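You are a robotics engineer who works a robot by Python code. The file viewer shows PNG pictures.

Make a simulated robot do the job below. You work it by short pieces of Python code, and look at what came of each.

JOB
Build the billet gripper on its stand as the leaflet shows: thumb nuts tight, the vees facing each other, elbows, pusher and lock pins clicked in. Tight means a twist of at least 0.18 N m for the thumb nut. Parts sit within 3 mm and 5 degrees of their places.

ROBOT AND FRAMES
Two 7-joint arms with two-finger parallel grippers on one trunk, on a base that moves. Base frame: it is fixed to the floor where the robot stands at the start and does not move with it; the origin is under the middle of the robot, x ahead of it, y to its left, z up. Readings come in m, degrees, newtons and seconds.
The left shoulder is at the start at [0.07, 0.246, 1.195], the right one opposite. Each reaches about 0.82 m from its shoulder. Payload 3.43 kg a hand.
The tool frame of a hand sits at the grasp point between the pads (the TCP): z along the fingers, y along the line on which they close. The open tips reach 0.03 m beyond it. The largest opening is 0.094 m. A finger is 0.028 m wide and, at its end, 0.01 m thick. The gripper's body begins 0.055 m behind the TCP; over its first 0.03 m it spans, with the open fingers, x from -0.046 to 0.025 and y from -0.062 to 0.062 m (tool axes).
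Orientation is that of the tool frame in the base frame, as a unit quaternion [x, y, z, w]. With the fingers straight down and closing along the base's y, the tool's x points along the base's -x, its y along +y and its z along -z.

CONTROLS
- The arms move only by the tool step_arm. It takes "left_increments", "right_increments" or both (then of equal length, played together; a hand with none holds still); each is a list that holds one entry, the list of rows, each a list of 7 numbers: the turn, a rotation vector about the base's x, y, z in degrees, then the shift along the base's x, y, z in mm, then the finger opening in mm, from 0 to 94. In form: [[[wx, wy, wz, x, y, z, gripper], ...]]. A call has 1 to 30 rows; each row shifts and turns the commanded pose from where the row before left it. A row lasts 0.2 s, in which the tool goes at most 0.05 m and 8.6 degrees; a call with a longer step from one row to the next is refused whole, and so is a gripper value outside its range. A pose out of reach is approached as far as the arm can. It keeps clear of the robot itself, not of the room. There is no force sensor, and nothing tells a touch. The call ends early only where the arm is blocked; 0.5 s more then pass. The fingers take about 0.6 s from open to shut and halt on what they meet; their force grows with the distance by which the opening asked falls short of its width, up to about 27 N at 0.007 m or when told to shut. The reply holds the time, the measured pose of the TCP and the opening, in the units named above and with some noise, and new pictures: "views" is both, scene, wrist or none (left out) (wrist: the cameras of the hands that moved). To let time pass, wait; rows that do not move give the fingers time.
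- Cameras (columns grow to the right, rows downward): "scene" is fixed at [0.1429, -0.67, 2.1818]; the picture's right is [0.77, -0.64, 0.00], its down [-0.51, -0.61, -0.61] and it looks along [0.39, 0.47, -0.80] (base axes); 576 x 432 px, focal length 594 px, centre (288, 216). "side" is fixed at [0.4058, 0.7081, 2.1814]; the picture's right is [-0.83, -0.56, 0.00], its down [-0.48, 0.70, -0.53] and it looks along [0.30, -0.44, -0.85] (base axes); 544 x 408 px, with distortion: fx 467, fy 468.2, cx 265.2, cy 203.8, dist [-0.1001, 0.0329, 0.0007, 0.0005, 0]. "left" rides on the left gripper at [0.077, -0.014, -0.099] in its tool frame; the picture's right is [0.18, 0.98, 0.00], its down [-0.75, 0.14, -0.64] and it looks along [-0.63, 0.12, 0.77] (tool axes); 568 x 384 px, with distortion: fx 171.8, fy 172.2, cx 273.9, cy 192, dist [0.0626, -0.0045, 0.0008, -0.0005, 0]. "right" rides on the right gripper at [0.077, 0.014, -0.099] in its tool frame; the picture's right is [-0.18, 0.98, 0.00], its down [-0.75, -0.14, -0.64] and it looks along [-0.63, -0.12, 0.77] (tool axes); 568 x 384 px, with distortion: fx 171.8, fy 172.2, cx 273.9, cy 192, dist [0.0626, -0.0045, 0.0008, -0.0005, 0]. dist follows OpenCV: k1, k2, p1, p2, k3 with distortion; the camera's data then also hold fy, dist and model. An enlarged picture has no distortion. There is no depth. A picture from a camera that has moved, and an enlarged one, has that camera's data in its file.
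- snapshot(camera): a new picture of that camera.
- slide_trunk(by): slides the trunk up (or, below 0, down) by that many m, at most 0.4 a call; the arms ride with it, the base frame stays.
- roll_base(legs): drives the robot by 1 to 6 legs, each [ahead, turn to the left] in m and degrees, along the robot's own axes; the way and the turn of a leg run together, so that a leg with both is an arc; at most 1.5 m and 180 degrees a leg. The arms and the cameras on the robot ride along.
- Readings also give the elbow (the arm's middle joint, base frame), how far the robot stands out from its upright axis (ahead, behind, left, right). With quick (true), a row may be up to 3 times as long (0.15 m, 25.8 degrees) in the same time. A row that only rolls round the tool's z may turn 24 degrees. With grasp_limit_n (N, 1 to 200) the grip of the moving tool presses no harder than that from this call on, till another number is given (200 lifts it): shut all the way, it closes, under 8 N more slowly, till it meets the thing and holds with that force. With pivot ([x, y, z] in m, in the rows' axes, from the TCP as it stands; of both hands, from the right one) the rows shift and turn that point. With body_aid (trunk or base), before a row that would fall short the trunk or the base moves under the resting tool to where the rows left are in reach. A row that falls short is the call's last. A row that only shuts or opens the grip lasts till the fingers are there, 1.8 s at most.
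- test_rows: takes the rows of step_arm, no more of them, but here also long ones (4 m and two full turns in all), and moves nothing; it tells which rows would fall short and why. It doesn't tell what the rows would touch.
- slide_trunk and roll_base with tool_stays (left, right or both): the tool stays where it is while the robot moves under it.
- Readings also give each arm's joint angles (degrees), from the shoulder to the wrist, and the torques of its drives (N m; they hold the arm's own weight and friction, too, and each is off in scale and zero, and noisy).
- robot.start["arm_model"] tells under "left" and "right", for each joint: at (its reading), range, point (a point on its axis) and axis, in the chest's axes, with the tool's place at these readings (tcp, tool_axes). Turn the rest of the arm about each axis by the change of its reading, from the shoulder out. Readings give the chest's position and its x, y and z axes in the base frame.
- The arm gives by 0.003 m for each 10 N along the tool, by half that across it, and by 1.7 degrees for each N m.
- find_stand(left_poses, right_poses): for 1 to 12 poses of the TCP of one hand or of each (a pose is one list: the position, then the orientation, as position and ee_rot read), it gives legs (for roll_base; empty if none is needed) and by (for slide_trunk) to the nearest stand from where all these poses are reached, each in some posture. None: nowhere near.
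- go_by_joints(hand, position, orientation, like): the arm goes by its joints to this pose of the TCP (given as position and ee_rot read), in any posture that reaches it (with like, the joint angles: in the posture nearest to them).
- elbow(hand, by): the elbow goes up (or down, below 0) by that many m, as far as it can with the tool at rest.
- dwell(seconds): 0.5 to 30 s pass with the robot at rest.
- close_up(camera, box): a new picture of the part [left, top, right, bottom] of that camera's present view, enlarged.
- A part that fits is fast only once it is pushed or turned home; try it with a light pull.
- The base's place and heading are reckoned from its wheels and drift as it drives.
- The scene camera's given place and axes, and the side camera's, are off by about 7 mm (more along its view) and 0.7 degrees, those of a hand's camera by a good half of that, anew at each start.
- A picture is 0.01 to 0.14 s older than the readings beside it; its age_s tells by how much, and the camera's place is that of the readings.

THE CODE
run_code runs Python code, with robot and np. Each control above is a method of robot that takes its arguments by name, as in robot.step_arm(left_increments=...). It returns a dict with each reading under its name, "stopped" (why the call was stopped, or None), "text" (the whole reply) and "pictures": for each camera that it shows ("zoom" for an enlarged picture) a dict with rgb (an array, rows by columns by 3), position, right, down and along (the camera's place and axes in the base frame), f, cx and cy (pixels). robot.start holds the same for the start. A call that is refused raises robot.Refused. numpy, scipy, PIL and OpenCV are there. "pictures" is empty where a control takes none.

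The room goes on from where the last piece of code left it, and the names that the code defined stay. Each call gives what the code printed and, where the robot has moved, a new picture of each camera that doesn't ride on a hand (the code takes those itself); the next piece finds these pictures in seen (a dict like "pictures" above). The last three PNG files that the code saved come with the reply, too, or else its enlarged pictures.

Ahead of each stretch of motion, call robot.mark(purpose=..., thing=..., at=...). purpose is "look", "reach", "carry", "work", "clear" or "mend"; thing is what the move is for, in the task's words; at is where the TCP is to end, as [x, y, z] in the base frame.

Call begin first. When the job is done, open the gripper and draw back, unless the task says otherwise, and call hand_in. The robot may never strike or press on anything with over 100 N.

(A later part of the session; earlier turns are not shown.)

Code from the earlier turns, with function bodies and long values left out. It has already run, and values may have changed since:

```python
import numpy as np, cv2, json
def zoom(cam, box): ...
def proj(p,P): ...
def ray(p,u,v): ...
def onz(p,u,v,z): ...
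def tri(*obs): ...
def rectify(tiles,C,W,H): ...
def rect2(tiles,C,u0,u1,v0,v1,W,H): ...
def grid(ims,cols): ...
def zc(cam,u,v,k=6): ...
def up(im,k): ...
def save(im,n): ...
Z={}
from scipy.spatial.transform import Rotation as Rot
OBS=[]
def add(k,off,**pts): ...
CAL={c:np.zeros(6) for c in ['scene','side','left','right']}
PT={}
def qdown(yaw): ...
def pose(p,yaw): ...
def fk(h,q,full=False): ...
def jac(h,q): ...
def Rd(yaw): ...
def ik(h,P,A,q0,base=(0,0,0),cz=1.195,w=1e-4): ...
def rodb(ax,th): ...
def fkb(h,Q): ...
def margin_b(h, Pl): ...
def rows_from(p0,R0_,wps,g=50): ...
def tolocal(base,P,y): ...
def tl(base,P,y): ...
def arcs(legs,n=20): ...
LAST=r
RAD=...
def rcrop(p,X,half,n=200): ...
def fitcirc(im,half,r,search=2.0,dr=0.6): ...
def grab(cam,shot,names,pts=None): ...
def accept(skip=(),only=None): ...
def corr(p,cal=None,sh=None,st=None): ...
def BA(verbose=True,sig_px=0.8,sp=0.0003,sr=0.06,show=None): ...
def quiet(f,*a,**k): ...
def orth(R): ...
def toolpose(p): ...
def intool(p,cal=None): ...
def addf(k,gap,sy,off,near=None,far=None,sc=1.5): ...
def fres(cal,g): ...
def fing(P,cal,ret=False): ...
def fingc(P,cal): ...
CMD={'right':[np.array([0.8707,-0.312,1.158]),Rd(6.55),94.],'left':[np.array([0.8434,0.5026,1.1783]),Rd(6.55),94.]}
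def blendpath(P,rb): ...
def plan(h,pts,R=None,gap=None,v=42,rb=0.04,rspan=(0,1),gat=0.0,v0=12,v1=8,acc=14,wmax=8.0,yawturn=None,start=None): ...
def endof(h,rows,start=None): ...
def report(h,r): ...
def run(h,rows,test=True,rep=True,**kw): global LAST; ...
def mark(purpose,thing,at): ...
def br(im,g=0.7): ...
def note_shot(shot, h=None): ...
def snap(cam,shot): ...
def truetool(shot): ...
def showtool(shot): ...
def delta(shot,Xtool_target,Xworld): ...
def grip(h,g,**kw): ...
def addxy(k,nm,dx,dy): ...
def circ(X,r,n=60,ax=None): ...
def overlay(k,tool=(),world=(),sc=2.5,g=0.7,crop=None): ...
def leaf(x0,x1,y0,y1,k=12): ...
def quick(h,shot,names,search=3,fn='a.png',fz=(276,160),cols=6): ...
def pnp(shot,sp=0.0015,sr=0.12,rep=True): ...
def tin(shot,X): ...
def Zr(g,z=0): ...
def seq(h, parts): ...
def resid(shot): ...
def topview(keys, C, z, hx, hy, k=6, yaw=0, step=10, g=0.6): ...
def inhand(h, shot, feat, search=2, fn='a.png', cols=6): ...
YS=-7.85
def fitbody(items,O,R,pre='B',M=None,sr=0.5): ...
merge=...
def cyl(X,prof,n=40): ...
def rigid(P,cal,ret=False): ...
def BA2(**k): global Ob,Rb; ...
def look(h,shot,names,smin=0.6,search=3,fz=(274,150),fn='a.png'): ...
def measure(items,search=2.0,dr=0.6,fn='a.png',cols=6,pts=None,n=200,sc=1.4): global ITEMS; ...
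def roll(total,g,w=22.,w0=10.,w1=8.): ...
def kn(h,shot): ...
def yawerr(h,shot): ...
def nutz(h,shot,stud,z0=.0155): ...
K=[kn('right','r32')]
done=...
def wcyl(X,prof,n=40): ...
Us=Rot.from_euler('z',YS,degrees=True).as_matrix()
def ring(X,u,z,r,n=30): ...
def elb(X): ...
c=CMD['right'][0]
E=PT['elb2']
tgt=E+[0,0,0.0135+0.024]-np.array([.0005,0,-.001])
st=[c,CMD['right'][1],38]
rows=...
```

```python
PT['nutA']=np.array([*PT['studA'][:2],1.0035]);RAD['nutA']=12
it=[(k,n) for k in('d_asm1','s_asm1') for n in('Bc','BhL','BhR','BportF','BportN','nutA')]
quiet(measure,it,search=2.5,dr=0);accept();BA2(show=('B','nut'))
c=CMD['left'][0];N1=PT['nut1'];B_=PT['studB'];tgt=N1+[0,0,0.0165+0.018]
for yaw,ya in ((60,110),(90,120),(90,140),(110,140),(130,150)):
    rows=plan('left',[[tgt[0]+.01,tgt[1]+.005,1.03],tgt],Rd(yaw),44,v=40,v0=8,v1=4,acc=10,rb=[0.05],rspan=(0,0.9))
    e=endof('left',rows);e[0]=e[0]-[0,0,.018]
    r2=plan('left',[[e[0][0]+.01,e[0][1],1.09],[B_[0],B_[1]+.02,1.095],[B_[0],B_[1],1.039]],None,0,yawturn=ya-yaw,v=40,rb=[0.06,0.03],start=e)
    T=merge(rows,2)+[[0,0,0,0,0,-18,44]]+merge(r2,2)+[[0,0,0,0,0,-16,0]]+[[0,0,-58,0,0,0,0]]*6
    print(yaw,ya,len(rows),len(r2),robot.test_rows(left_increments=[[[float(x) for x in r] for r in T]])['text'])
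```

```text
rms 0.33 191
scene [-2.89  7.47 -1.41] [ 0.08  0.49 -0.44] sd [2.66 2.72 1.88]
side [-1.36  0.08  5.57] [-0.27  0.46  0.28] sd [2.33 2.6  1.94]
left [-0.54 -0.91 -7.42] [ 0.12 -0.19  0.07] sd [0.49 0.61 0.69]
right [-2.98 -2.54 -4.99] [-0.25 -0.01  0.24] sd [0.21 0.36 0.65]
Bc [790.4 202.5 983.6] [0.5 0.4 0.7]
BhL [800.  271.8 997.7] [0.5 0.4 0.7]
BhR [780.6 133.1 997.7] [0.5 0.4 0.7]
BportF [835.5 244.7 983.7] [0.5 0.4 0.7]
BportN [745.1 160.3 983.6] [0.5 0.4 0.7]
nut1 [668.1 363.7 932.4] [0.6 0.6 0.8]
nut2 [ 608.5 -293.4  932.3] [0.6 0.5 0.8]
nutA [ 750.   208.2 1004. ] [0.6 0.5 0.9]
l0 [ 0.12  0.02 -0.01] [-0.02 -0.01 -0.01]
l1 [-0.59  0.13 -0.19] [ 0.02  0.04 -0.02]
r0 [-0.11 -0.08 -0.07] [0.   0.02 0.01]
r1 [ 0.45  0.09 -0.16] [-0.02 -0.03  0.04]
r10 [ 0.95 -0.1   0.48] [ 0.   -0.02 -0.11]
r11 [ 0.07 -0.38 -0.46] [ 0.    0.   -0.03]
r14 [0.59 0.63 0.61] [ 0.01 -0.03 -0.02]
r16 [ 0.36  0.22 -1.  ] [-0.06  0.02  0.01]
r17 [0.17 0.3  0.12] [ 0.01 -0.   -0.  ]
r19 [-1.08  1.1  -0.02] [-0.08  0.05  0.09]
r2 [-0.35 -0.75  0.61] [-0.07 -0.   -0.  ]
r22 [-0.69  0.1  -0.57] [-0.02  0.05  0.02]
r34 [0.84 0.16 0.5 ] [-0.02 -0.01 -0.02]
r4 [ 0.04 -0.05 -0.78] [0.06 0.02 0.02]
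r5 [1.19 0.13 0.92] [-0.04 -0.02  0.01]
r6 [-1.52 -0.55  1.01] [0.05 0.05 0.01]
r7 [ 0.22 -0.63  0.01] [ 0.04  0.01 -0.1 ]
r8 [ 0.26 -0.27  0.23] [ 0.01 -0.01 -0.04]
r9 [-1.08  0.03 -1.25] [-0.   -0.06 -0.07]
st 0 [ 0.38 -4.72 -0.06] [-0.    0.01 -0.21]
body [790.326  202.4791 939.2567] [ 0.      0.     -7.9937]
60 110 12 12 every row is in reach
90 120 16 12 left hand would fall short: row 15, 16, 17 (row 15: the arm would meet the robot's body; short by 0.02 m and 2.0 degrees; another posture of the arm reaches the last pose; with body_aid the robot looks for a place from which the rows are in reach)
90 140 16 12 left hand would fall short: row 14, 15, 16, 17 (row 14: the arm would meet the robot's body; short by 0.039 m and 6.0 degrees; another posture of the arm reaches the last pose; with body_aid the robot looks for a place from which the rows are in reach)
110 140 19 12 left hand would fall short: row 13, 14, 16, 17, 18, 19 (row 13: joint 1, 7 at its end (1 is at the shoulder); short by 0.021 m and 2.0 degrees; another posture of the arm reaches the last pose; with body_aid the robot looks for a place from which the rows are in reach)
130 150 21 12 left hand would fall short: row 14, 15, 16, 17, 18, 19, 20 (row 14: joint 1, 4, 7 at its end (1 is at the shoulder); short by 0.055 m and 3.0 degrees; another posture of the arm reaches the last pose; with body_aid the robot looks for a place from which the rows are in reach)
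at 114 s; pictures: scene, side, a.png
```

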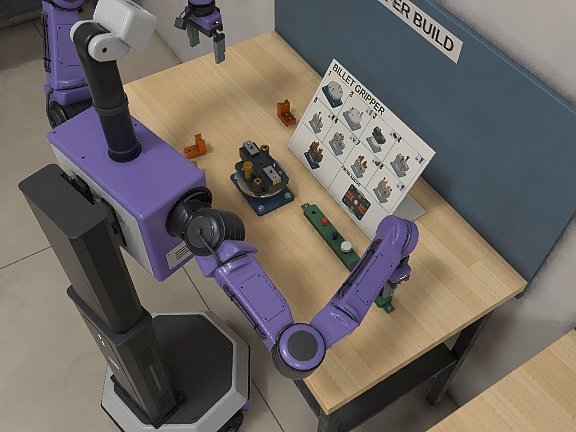

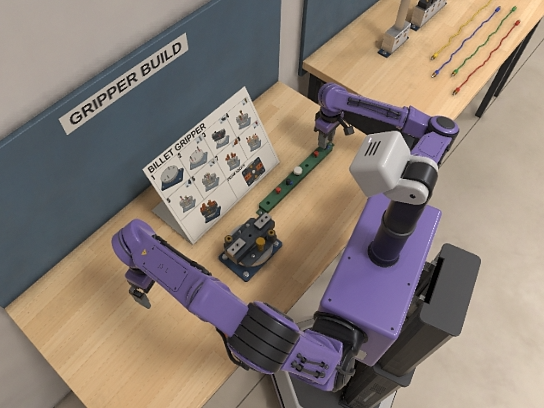

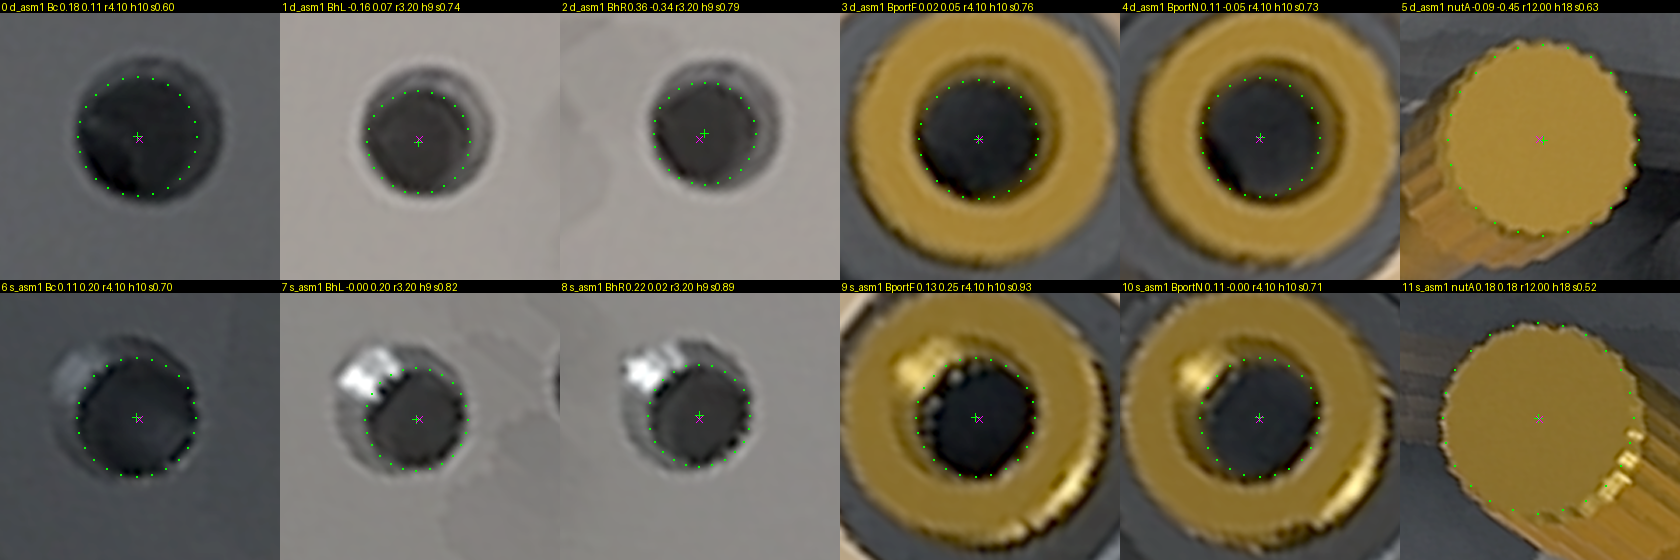

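```python
B_=PT['studB'];N1=PT['nut1'];tgt=N1+[0,0,0.0165+0.018]
def carryB(e,turn,zh=1.039):
    return plan('left',[[e[0][0],e[0][1],1.0],[0.80,0.33,1.095],[B_[0],B_[1]+.01,1.095],[B_[0],B_[1],zh]],None,0,yawturn=turn,v=36,v0=7,v1=4,acc=9,rb=[0.035,0.06,0.025],rspan=(0.05,0.97),start=e)
good=[]
for yaw,ya in ((60,140),(60,130),(60,120),(50,130),(40,130)):
    rows=plan('left',[[tgt[0]+.012,tgt[1]+.005,1.02],tgt],Rd(yaw),44,v=40,v0=8,v1=4,acc=10,rb=[0.04],rspan=(0,0.9))
    e=endof('left',rows);e[0]=e[0]-[0,0,.018]
    r2=carryB(e,ya-yaw)
    T=merge(rows,2)+[[0,0,0,0,0,-18,44]]+merge(r2,2)+[[0,0,0,0,0,-16,0]]+[[0,0,-58,0,0,0,0]]*6
    t=robot.test_rows(left_increments=[[[float(x) for x in r] for r in T]])['text'];print(yaw,ya,len(rows),len(r2),t[:160])
    if 'every' in t:good.append((yaw,ya,rows))
yawL,yaB,rows=good[0]
mark('reach','second thumb nut',N1+[0,0,.0165])
run('left',rows)
quick('left','l2',['nut1','j1o','j1i','boltLN','boltLF','nutA','BhL','BportF','dA'],fz=(272,170),cols=5,search=4)
save(up(br(Z['l2_f']['rgb']),3),'b.png');save(up(br(Z['l2']['rgb']),2),'c.png')
```

```text
60 140 12 15 left hand would fall short: row 13, 14, 15, 16, 17 (row 13: the arm would meet the robot's body; short by 0.027 m and 7.0 degrees; another posture of the arm re
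60 130 12 15 left hand would fall short: row 13, 14, 15, 16, 17 (row 13: the arm would meet the robot's body; short by 0.025 m and 6.0 degrees; another posture of the arm re
60 120 12 15 left hand would fall short: row 14, 15, 16 (row 14: the arm would meet the robot's body; short by 0.017 m and 2.0 degrees; another posture of the arm reaches th
50 130 12 15 left hand would fall short: row 13, 14, 15, 16, 17 (row 13: the arm would meet the robot's body; short by 0.009 m and 2.0 degrees; another posture of the arm re
40 130 12 17 left hand would fall short: row 14, 15, 16, 17, 18 (row 14: the arm would meet the robot's body; short by 0.02 m and 6.0 degrees; another posture of the arm rea
Traceback (most recent call last):
  File "code66", line 13, in <module>
    yawL,yaB,rows=good[0]
                  ~~~~^^^
IndexError: list index out of range
at 114 s; pictures: scene, side
```

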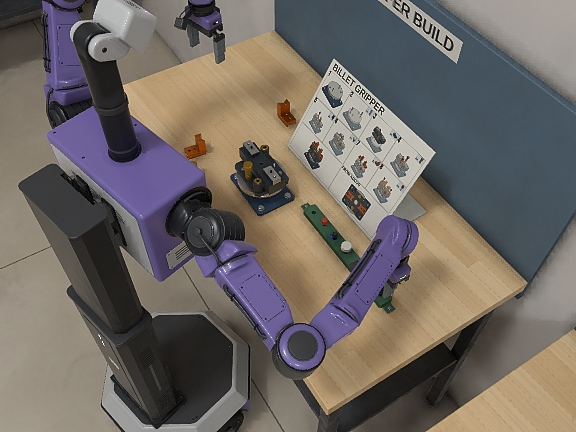

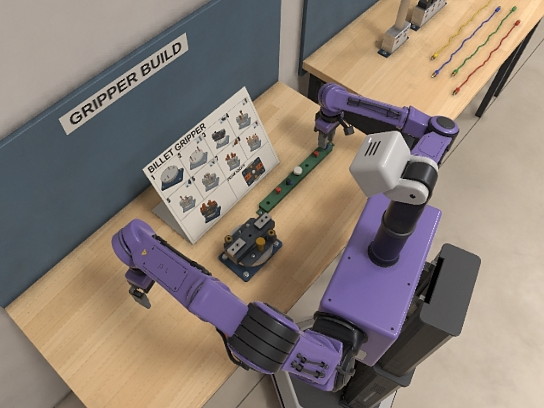

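```python
good=[]
for yaw,ya,stroke in ((50,105,360),(50,100,350),(50,90,340),(40,82,330),(40,82,310)):
    rows=plan('left',[[tgt[0]+.012,tgt[1]+.005,1.02],tgt],Rd(yaw),44,v=40,v0=8,v1=4,acc=10,rb=[0.04],rspan=(0,0.9))
    e=endof('left',rows);e[0]=e[0]-[0,0,.018]
    r2=carryB(e,ya-yaw)
    T=merge(rows,2)+[[0,0,0,0,0,-18,44]]+merge(r2,2)+[[0,0,0,0,0,-16,0]]+[[0,0,-stroke/6,0,0,0,0]]*6
    t=robot.test_rows(left_increments=[[[float(x) for x in r] for r in T]])['text'];print(yaw,ya,len(rows),len(r2),t[:160])
    if 'every' in t:good.append((yaw,ya,rows))
yawL,yaB,rows=good[0]
mark('reach','second thumb nut',N1+[0,0,.0165])
run('left',rows)
quick('left','l2',['nut1','j1o','j1i','boltLN','boltLF','nutA','BhL','BportF','dA'],fz=(272,170),cols=5,search=4)
save(up(br(Z['l2_f']['rgb']),3),'b.png');save(up(br(Z['l2']['rgb']),2),'c.png')
```

```text
50 105 12 15 every row is in reach
50 100 12 15 every row is in reach
50 90 12 15 every row is in reach
40 82 12 15 every row is in reach
40 82 12 15 every row is in reach
t=117.3 left cmd [668.1 363.7 966.9] meas-cmd [ 0.6 -0.3 -2.9] rot [ 0.2  -0.16 -0.2 ] gap 44.5 stopped None
   q [160.7, -2.3, 25.8, 142.6, -13.5, -23.1, 92.4] tau [8.49, 2.85, 0.06, -3.21, -0.18, 0.01, -0.1] chest z 1.1954
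0 l2_nut1 nut1 2.24 2.29 r 12.0 s 0.48
1 l2_j1o j1o 2.06 2.83 r 4.0 s 0.64
2 l2_j1i j1i 2.46 2.75 r 4.0 s 0.78
3 l2_boltLN boltLN 2.35 1.82 r 6.7 s 0.73
4 l2_boltLF boltLF 2.5 1.78 r 6.7 s 0.32
5 l2_dA dA 1.65 1.74 r 5.0 s 1.09
at 117 s; pictures: scene, side, a.png, b.png, c.png
```

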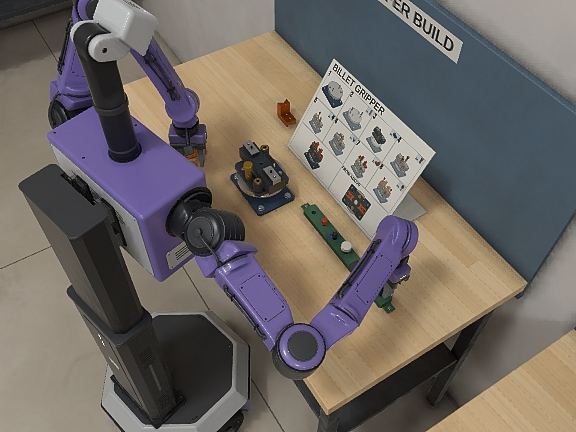

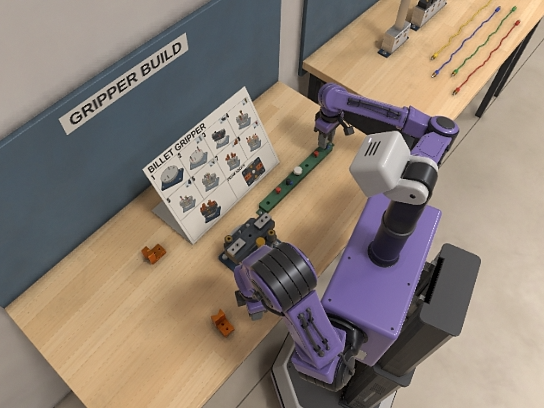

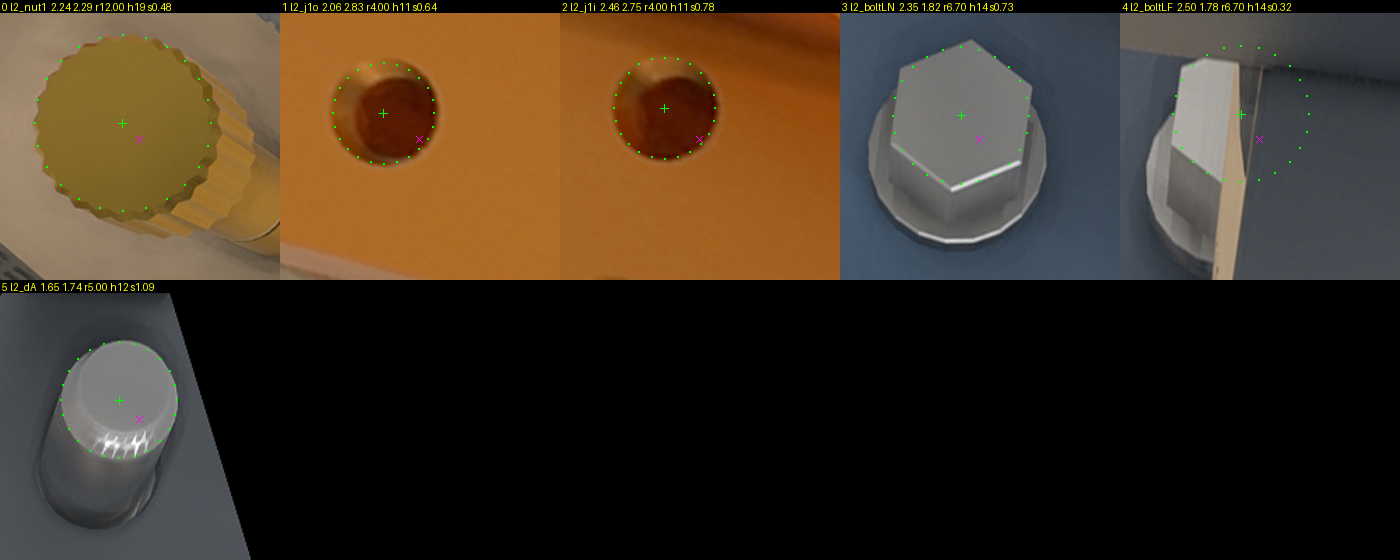

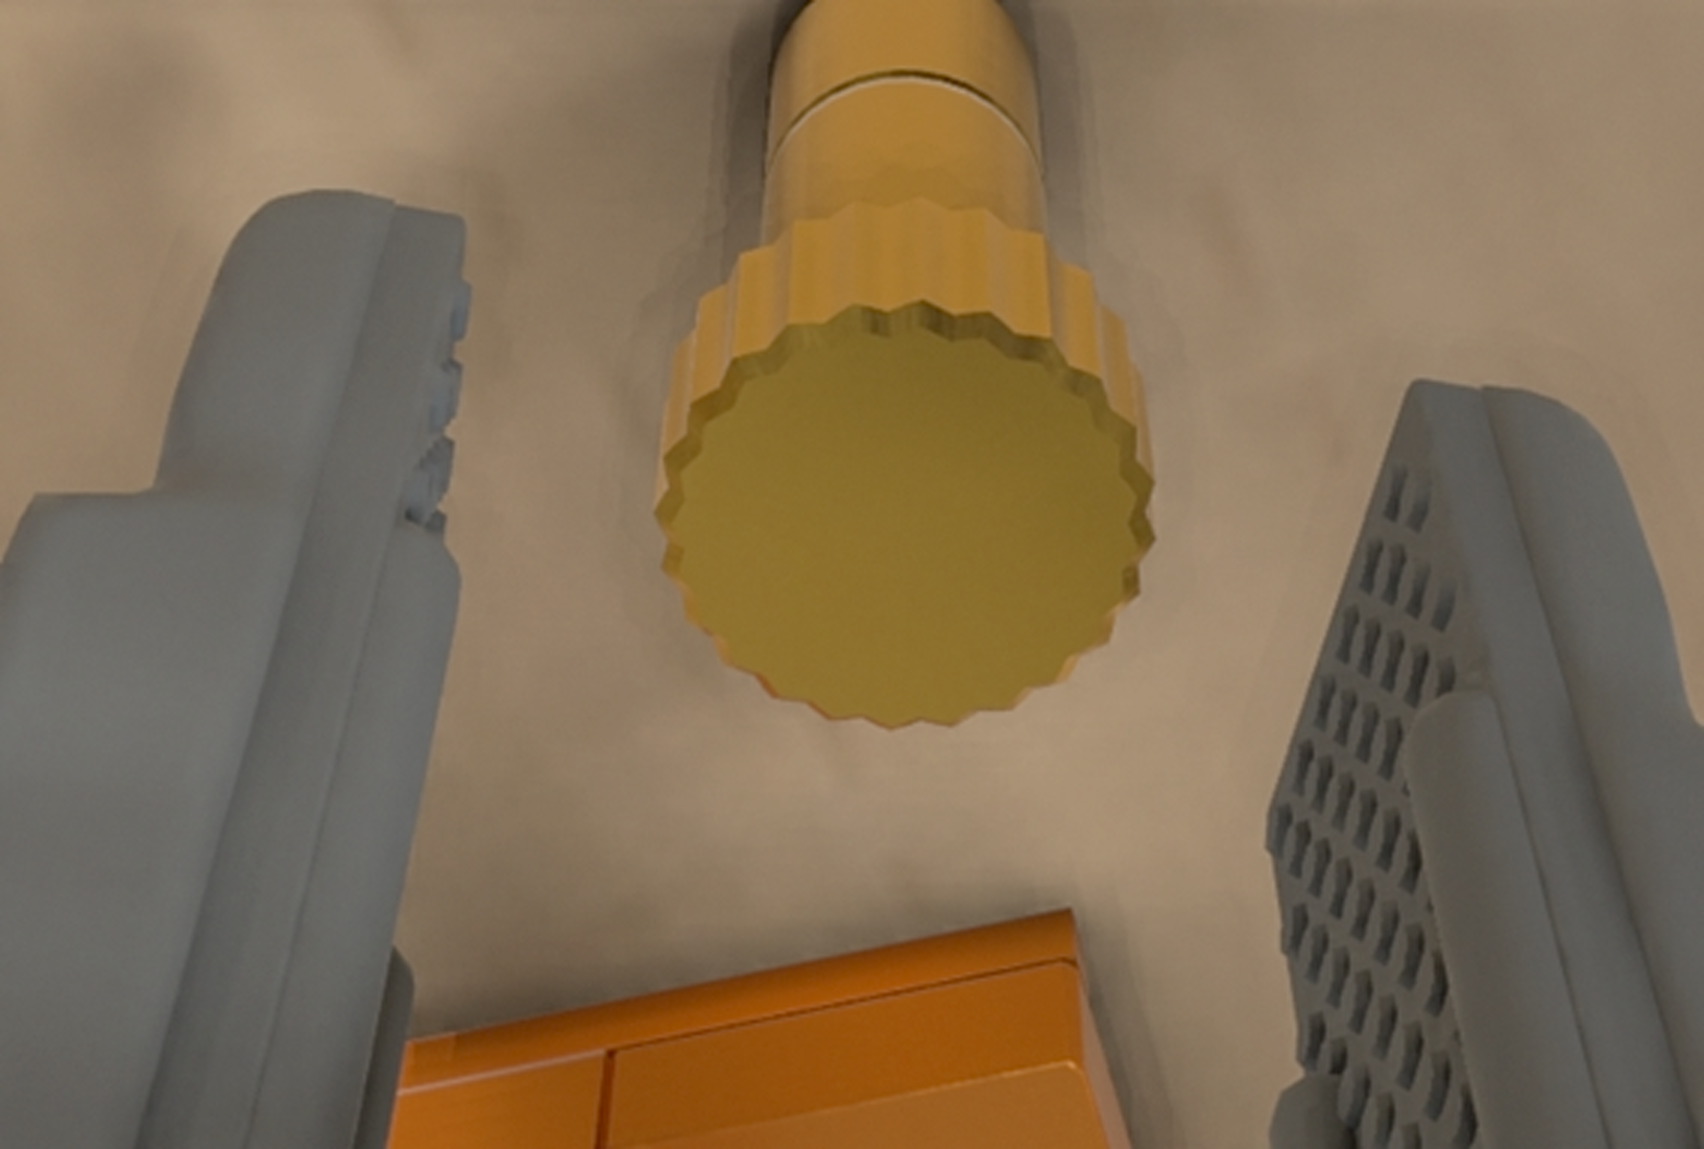

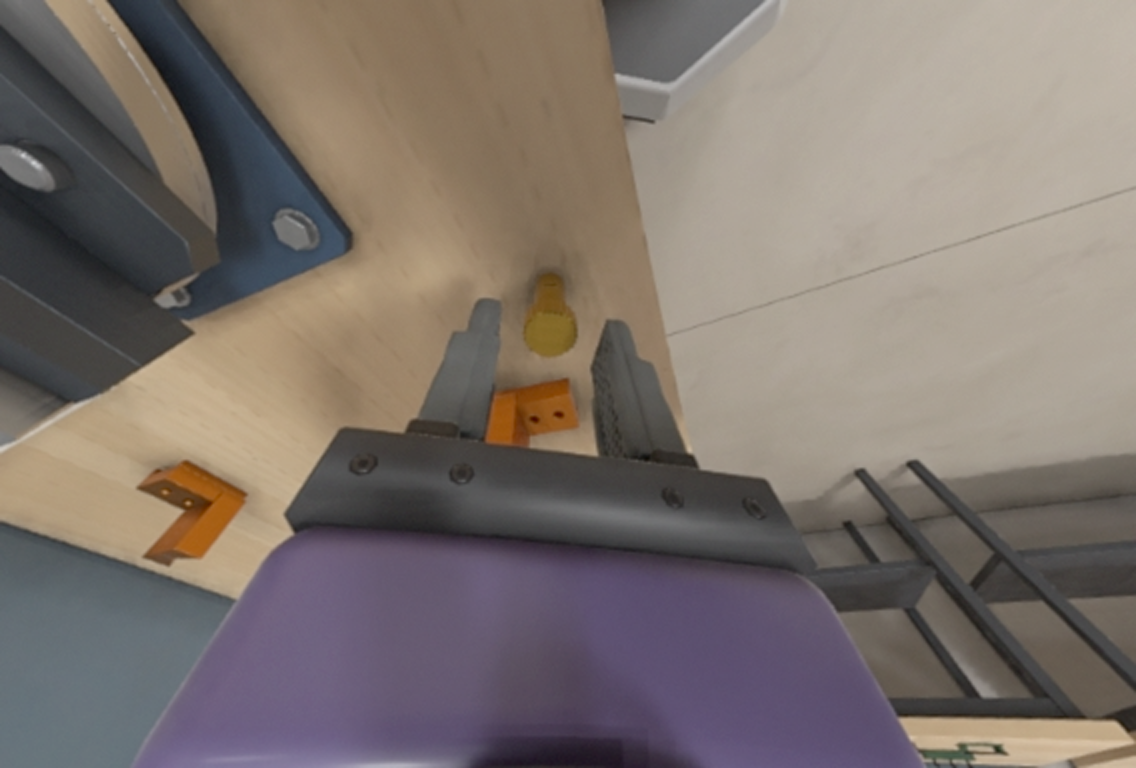

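```python
accept(only=(0,1,2,3))
addf('l2_f',.0445,-1,(0,0),(466,213),None,sc=3);addf('l2_f',.0445,1,(0,0),(1412,378),(1264,820),sc=3)
BA2(verbose=False);showtool('l2');resid('l2');print(fing(PT,CAL,True));print(tin('l2',PT['nut1']))
d=delta('l2',[0,0,0.0165],PT['nut1']);print(d)
assert np.abs(d[:2]).max()<0.005
c=CMD['left'][0]
mark('reach','second thumb nut',c+d)
run('left',plan('left',[c+[d[0],d[1],-0.008],c+d],v=8,v0=5,v1=3,acc=3,rb=0.004))
look('left','l3',['nut1','j1o','j1i','boltLN'],smin=0.45,fz=(272,170));print(tin('l3',PT['nut1']))
```

```text
rms 0.33 195
scene [-2.85  7.32 -1.66] [ 0.08  0.49 -0.42] sd [2.57 2.59 1.8 ]
side [-2.   -0.08  5.3 ] [-0.27  0.48  0.29] sd [2.29 2.58 1.87]
left [-0.29 -0.83 -7.54] [ 0.14 -0.25  0.06] sd [0.41 0.53 0.66]
right [-2.96 -2.51 -5.13] [-0.25 -0.02  0.25] sd [0.2  0.35 0.61]
body [790.455  202.5893 939.4275] [ 0.      0.     -8.0147]
l2 true [667.91 362.63 964.72] true-cmd [-0.2  -1.1  -2.13] true-read [-0.79 -0.77  0.72] rot-cmd [ 0.32 -0.11 -0.21]
   nut1 [0.05 0.01]
   j1o [-0.07  0.01]
   j1i [0.05 0.  ]
   boltLN [-0.02  0.01]
(array([0.0138, 0.0007, 0.03  ]), array([-0.2488,  0.0664, -0.0502,  0.4625,  0.2862, -0.1217,  0.0259, -2.3623, -0.2515, -0.0605, -0.4358,  0.1139, -0.1863, -0.8453, -0.3806,  0.7959,  0.7473,
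        0.232 ,  0.0295,  0.7969, -0.3299,  0.1194,  0.575 ,  0.8792,  0.0786, -0.4775,  0.4464,  0.3076,  0.2743,  0.238 ,  0.1217]))
[-1.1021  0.4083 32.171 ]
[ 0.0004  0.0012 -0.0157]
t=118.6 left cmd [668.5 364.9 951.2] meas-cmd [-1.   0.1 -0.4] rot [ 0.26 -0.01  0.16] gap 44.5 stopped None
   q [158.0, -4.4, 24.7, 142.3, -14.5, -19.5, 91.7] tau [9.2, 2.68, 0.75, -3.54, -0.12, -0.01, 0.04] chest z 1.1954
used ['nut1', 'j1o', 'j1i', 'boltLN']
res [-1.7  0.5  0.5 -0.1  1.2  0.   0.2 -0.7] sd [0.39 0.36 0.35]
l3 true [667.95 364.88 950.2 ] true-cmd [-0.59 -0.05 -0.99] true-read [ 0.45 -0.12 -0.6 ] rot-cmd [0.32 0.2  0.27]
[ 0.5071 -1.0506 17.6322]
at 119 s; pictures: scene, side, a.png
```

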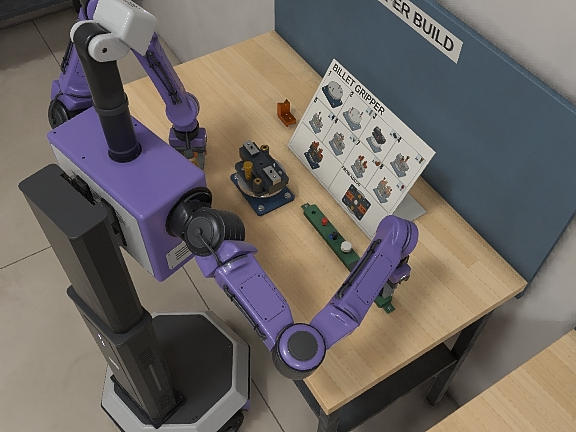

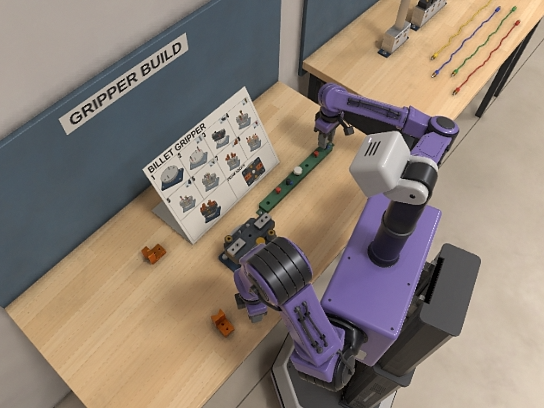

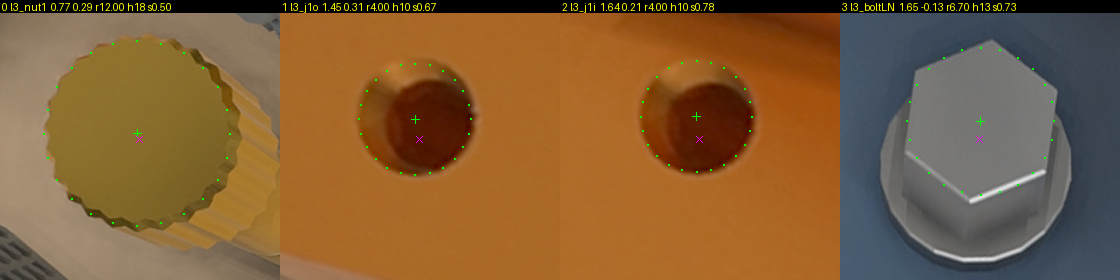

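```python
d=CMD['left'][1]@[0.0005,-0.0007,0.001]*1e3
run('left',[[0,0,0,float(d[0]),float(d[1]),float(d[2]),44.]],test=False,rep=False);grip('left',0)
F=inhand('left','l4',{'nut2':[0,0,0.0166]},fn=None);print(F)
assert 0.022<LAST['left_finger_gap']<0.027
B_=PT['studB'];r2=carryB(CMD['left'],yaB-yawL,zh=1.040)
mark('carry','second thumb nut',[B_[0],B_[1],1.024])
run('left',r2)
quick('left','l5',['Bc','BhL','BhR','BportF','BportN','nutA','dB','boltRF','boltRN','scr1'],fz=(272,150),cols=5)
save(overlay('l5_f',tool=cyl([0,0,.0166],[(12,0),(8.5,53.5)]),sc=2.5),'b.png')
```

```text
t=119.7 left cmd [668.8 364.1 950.2] meas-cmd [-1.1  0.4  0.5] rot [ 0.26 -0.01  0.16] gap 24.3 stopped None
   q [157.9, -4.5, 24.8, 142.2, -14.4, -19.5, 91.8] tau [9.86, 2.26, 0.83, -2.52, 0.0, -0.07, 0.01] chest z 1.1954
{'nut2': array([0.0017, 0.0008, 0.0166])}
t=124.0 left cmd [ 831.4  197.4 1040. ] meas-cmd [ 0.2  0.6 -0.8] rot [-0.27  0.21 -0.14] gap 24.3 stopped None
   q [145.0, -14.3, 38.3, 92.1, 2.7, -62.0, 162.7] tau [14.03, 7.74, 2.34, -6.2, -0.13, -0.03, 0.0] chest z 1.1955
0 l5_Bc Bc -1.17 1.6 r 4.1 s 0.32
1 l5_BhL BhL 0.21 3.14 r 3.2 s 0.95
2 l5_BhR BhR 0.45 1.31 r 3.2 s 0.68
3 l5_BportF BportF -2.14 -3.0 r 4.1 s 0.11
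4 l5_BportN BportN -0.21 1.17 r 4.1 s 0.95
5 l5_nutA nutA -0.17 2.7 r 12.0 s 0.45
6 l5_dB dB 0.67 0.46 r 5.0 s 1.01
7 l5_boltRF boltRF 1.29 0.77 r 6.7 s 0.61
8 l5_boltRN boltRN -2.79 -1.93 r 6.7 s 0.08
at 124 s; pictures: scene, side, a.png, b.png
```

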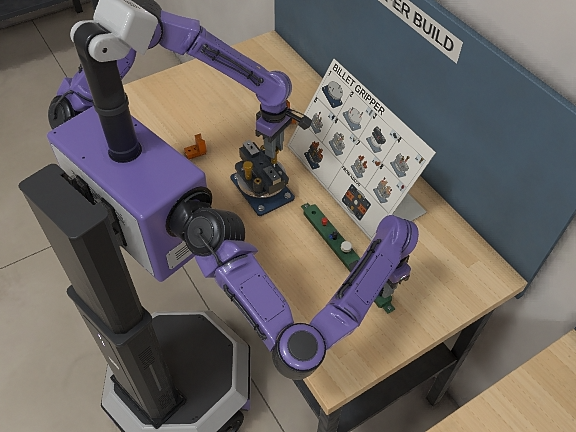

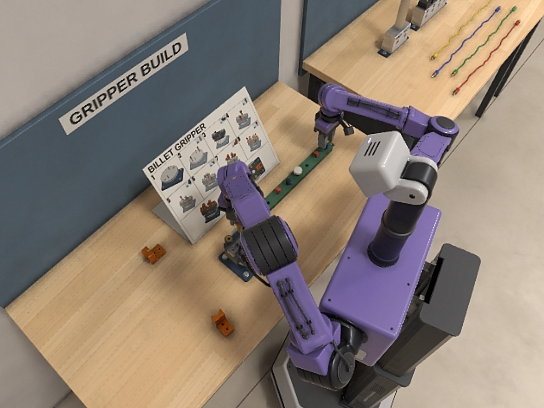

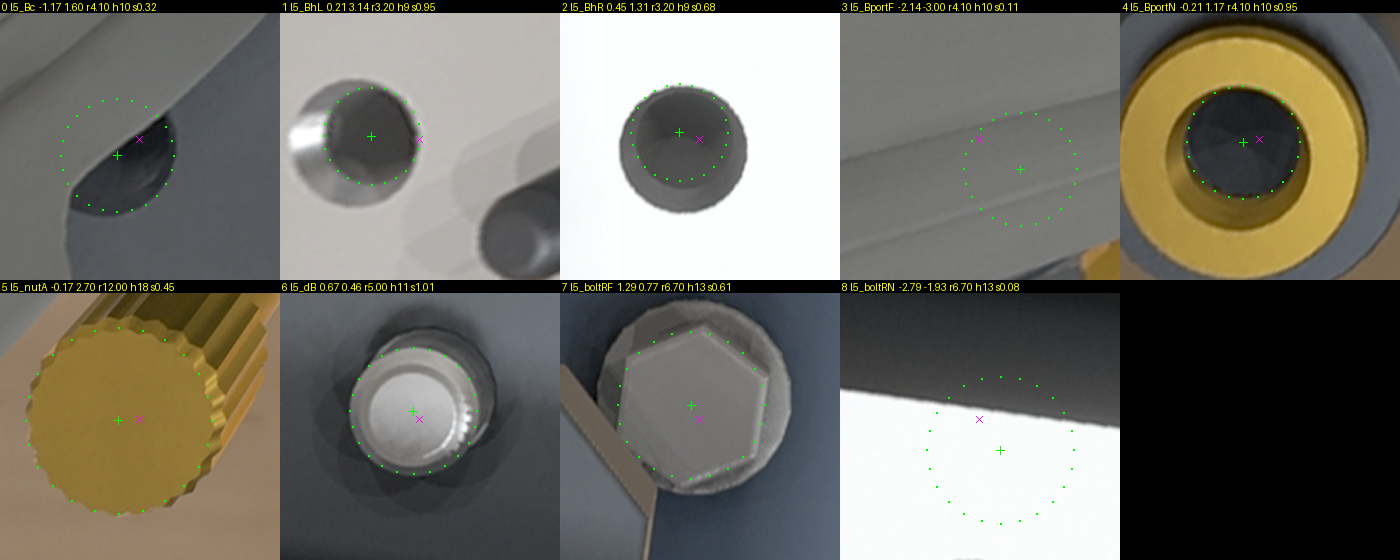

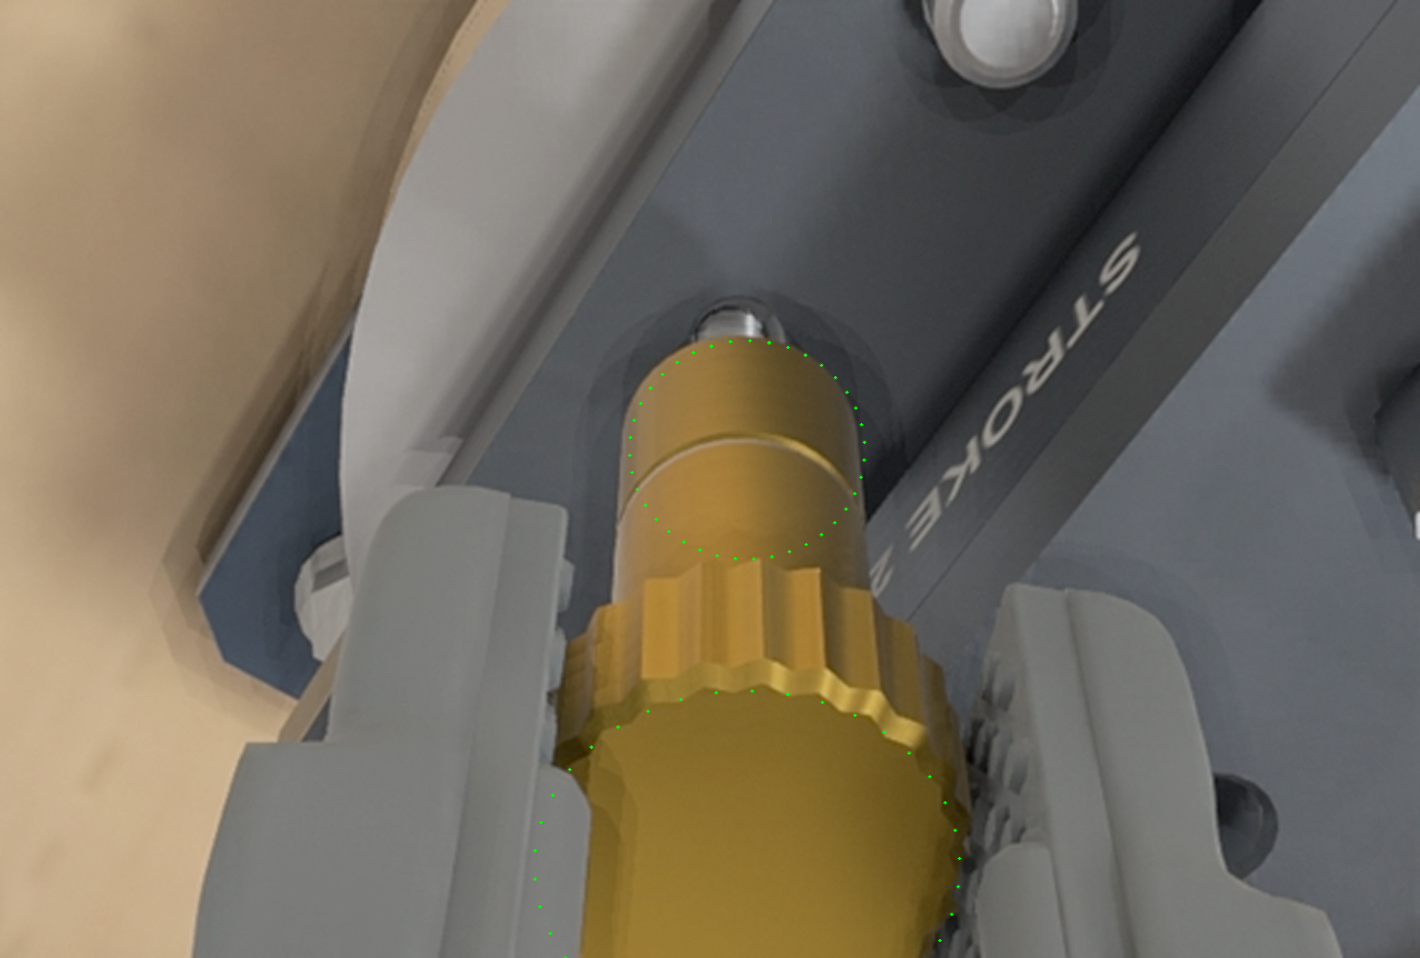

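```python
accept(only=(1,2,4,5,7));BA2(verbose=False);showtool('l5');resid('l5');print(tin('l5',PT['studB']),tin('l3',PT['nut1']))
save(overlay('l5_f',tool=cyl([0.0002,-0.0003,.0174],[(12,0),(8.5,53),(8.5,36)]),world=[circ(PT['studB']-[0,0,.0115],.0041),circ(PT['studB'],.002)],sc=3.5,crop=(650,350,1450,1150)),'b.png')
```

```text
rms 0.35 204
scene [-3.36  6.63 -2.27] [ 0.06  0.51 -0.41] sd [2.48 2.53 1.72]
side [-2.33  0.69  5.23] [-0.24  0.49  0.31] sd [2.2  2.52 1.8 ]
left [-0.26 -1.01 -7.44] [ 0.08 -0.26  0.08] sd [0.38 0.45 0.63]
right [-2.92 -2.52 -5.14] [-0.26 -0.03  0.26] sd [0.2  0.35 0.59]
body [790.6027 202.7303 939.5514] [ 0.     0.    -7.976]
l5 true [ 830.89  196.92 1039.5 ] true-cmd [-0.54 -0.52 -0.5 ] true-read [-0.71 -1.08  0.3 ] rot-cmd [-0.11  0.28 -0.04]
   BhL [-0.11  0.05]
   BhR [0.13 0.12]
   BportN [-0.11 -0.17]
   nutA [0.01 0.14]
   boltRF [ 0.06 -0.08]
[-0.467  -1.2523 76.7097] [ 0.4762 -0.919  17.7874]
at 124 s; pictures: b.png
```

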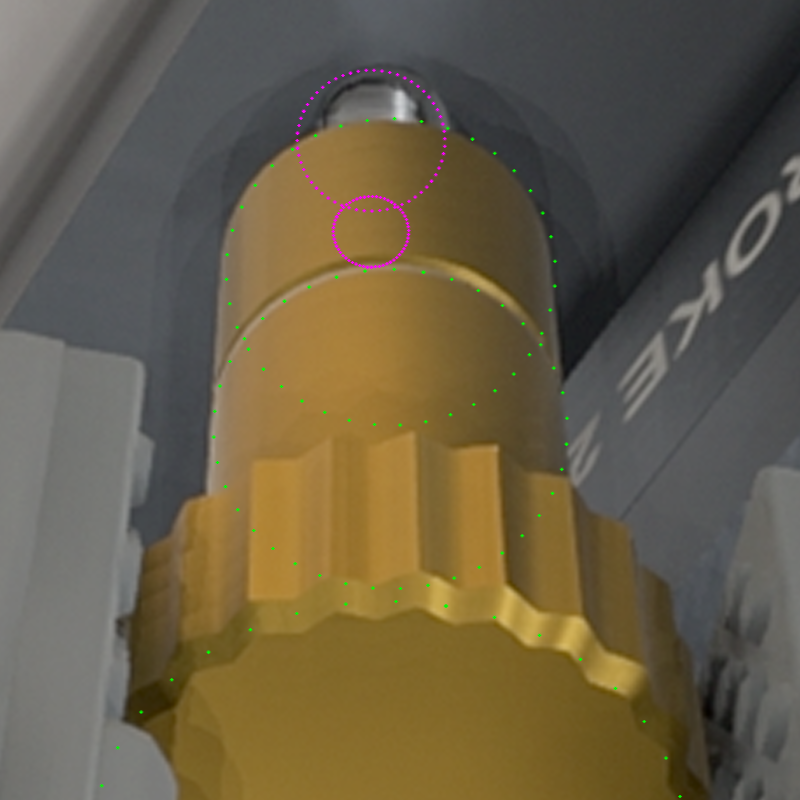

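```python
d=delta('l5',[0.00015,-0.0005,0.0704],PT['studB']-[0,0,0.0089+0.0025]);print(d)
c=CMD['left'][0]
mark('carry','second thumb nut',c+d)
run('left',plan('left',[c+[d[0],d[1],-0.003],c+d],v=3.8,v0=3,v1=2,acc=1,rb=0.001))
look('left','l6',['BhL','BhR','BportN','boltRF'],fz=(272,150),search=4)
print(tin('l6',PT['studB']))
save(overlay('l6_f',tool=cyl([0.0002,-0.0003,.0174],[(12,0),(8.5,53)]),sc=2),'b.png')
for fw in(360,350):
    T=[[0,0,-fw/5,0,0,0,0.]]*5+[[0,0,fw/5,0,0,0,36.]]*5
    print(fw,robot.test_rows(left_increments=[T])['text'])
```

```text
[ 0.0005  0.0008 -0.0177]
t=125.4 left cmd [ 832.   198.2 1022.3] meas-cmd [ 0.  -1.3  2.8] rot [ 0.12  0.34 -0.14] gap 24.3 stopped None
   q [142.9, -14.5, 38.0, 91.8, 0.8, -60.6, 163.0] tau [11.32, 5.45, 1.48, -3.87, -0.12, 0.3, 0.0] chest z 1.1963
used ['BhR', 'BportN', 'boltRF']
res [-0.4  0.2  0.1 -0.2  0.4 -0.1] sd [0.5  0.37 0.46]
l6 true [ 831.73  197.47 1025.95] true-cmd [-0.23 -0.74  3.66] true-read [-0.27  0.57  0.85] rot-cmd [ 0.04  0.33 -0.15]
[ 0.0291 -0.233  63.1615]
360 every row is in reach
350 every row is in reach
at 125 s; pictures: scene, side, a.png, b.png
```

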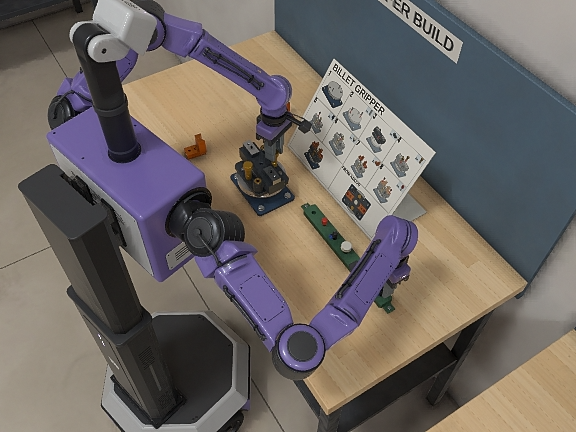

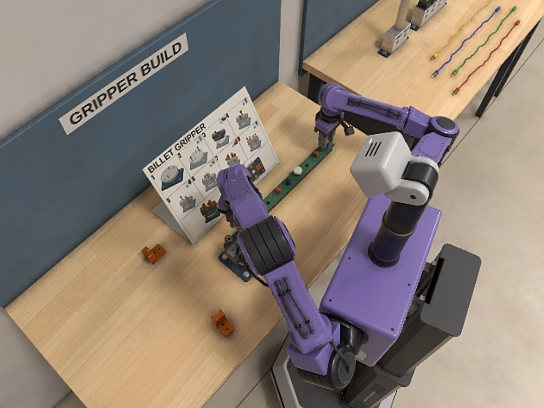

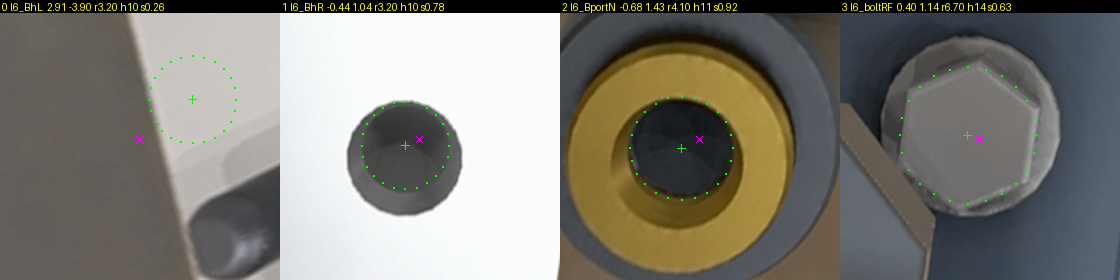

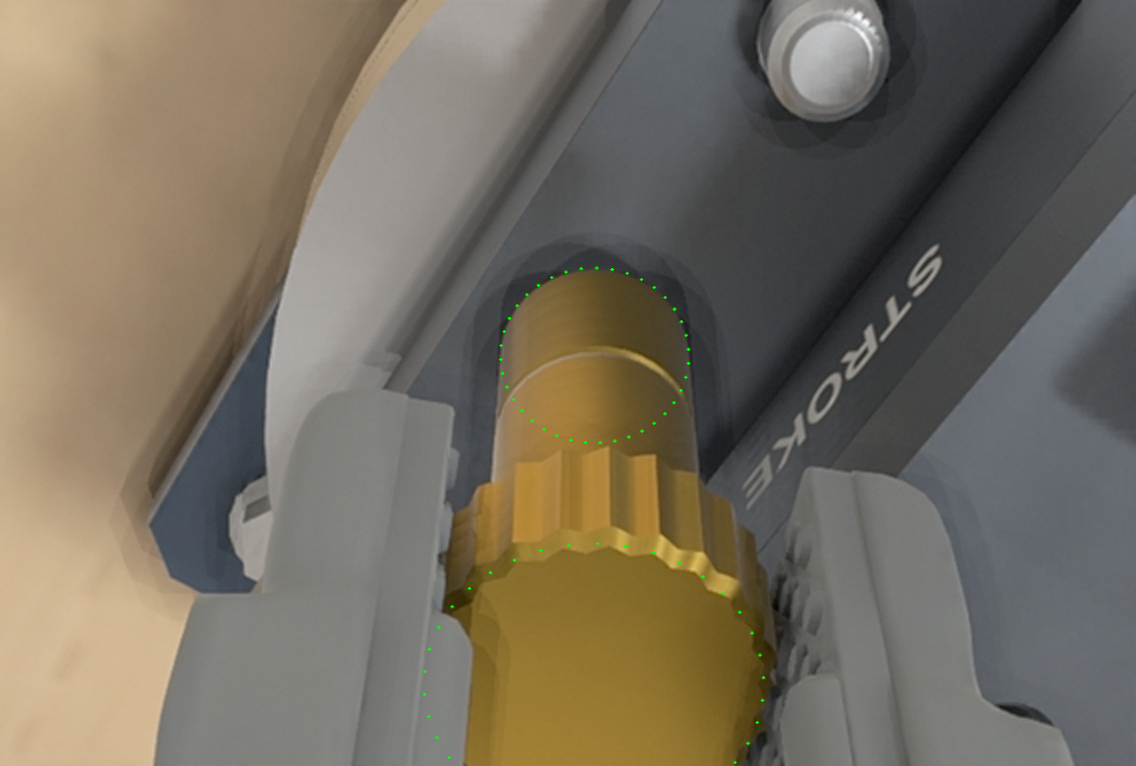

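```python
mark('work','second thumb nut',CMD['left'][0])
K=[kn('left','l7')]
run('left',roll(-360,0,w=23.5))
K.append(kn('left','l8'))
look('left','l9',['BhR','BportN','boltRF'],fz=(272,150),search=4,fn=None)
print(tin('l9',PT['studB']));save(grid(K,3),'b.png')
T=[[0,0,72,0,0,0,36.]]*5+[[0,0,-72,0,0,0,0.]]*5
print(robot.test_rows(left_increments=[T])['text'],LAST['left_elbow'])
```

```text
t=129.6 left cmd [ 832.   198.2 1022.3] meas-cmd [-0.6 -0.2  2.5] rot [-0.21 -0.27  0.37] gap 24.3 stopped None
   q [83.1, 11.1, 100.2, 92.3, -54.0, -122.7, -138.6] tau [14.2, -0.86, 6.4, 0.76, -0.16, -0.22, -0.09] chest z 1.1936
used ['BhR', 'BportN', 'boltRF']
res [-0.2  0.3  0.  -0.2  0.3 -0.1] sd [0.5  0.36 0.46]
l9 true [ 831.5   197.64 1024.69] true-cmd [-0.47 -0.58  2.41] true-read [ 0.1  -0.36 -0.11] rot-cmd [-0.18 -0.07  0.48]
[-0.0916 -0.0557 61.9054]
every row is in reach [0.7135, 0.5064, 1.1659]
at 130 s; pictures: scene, side, b.png
```

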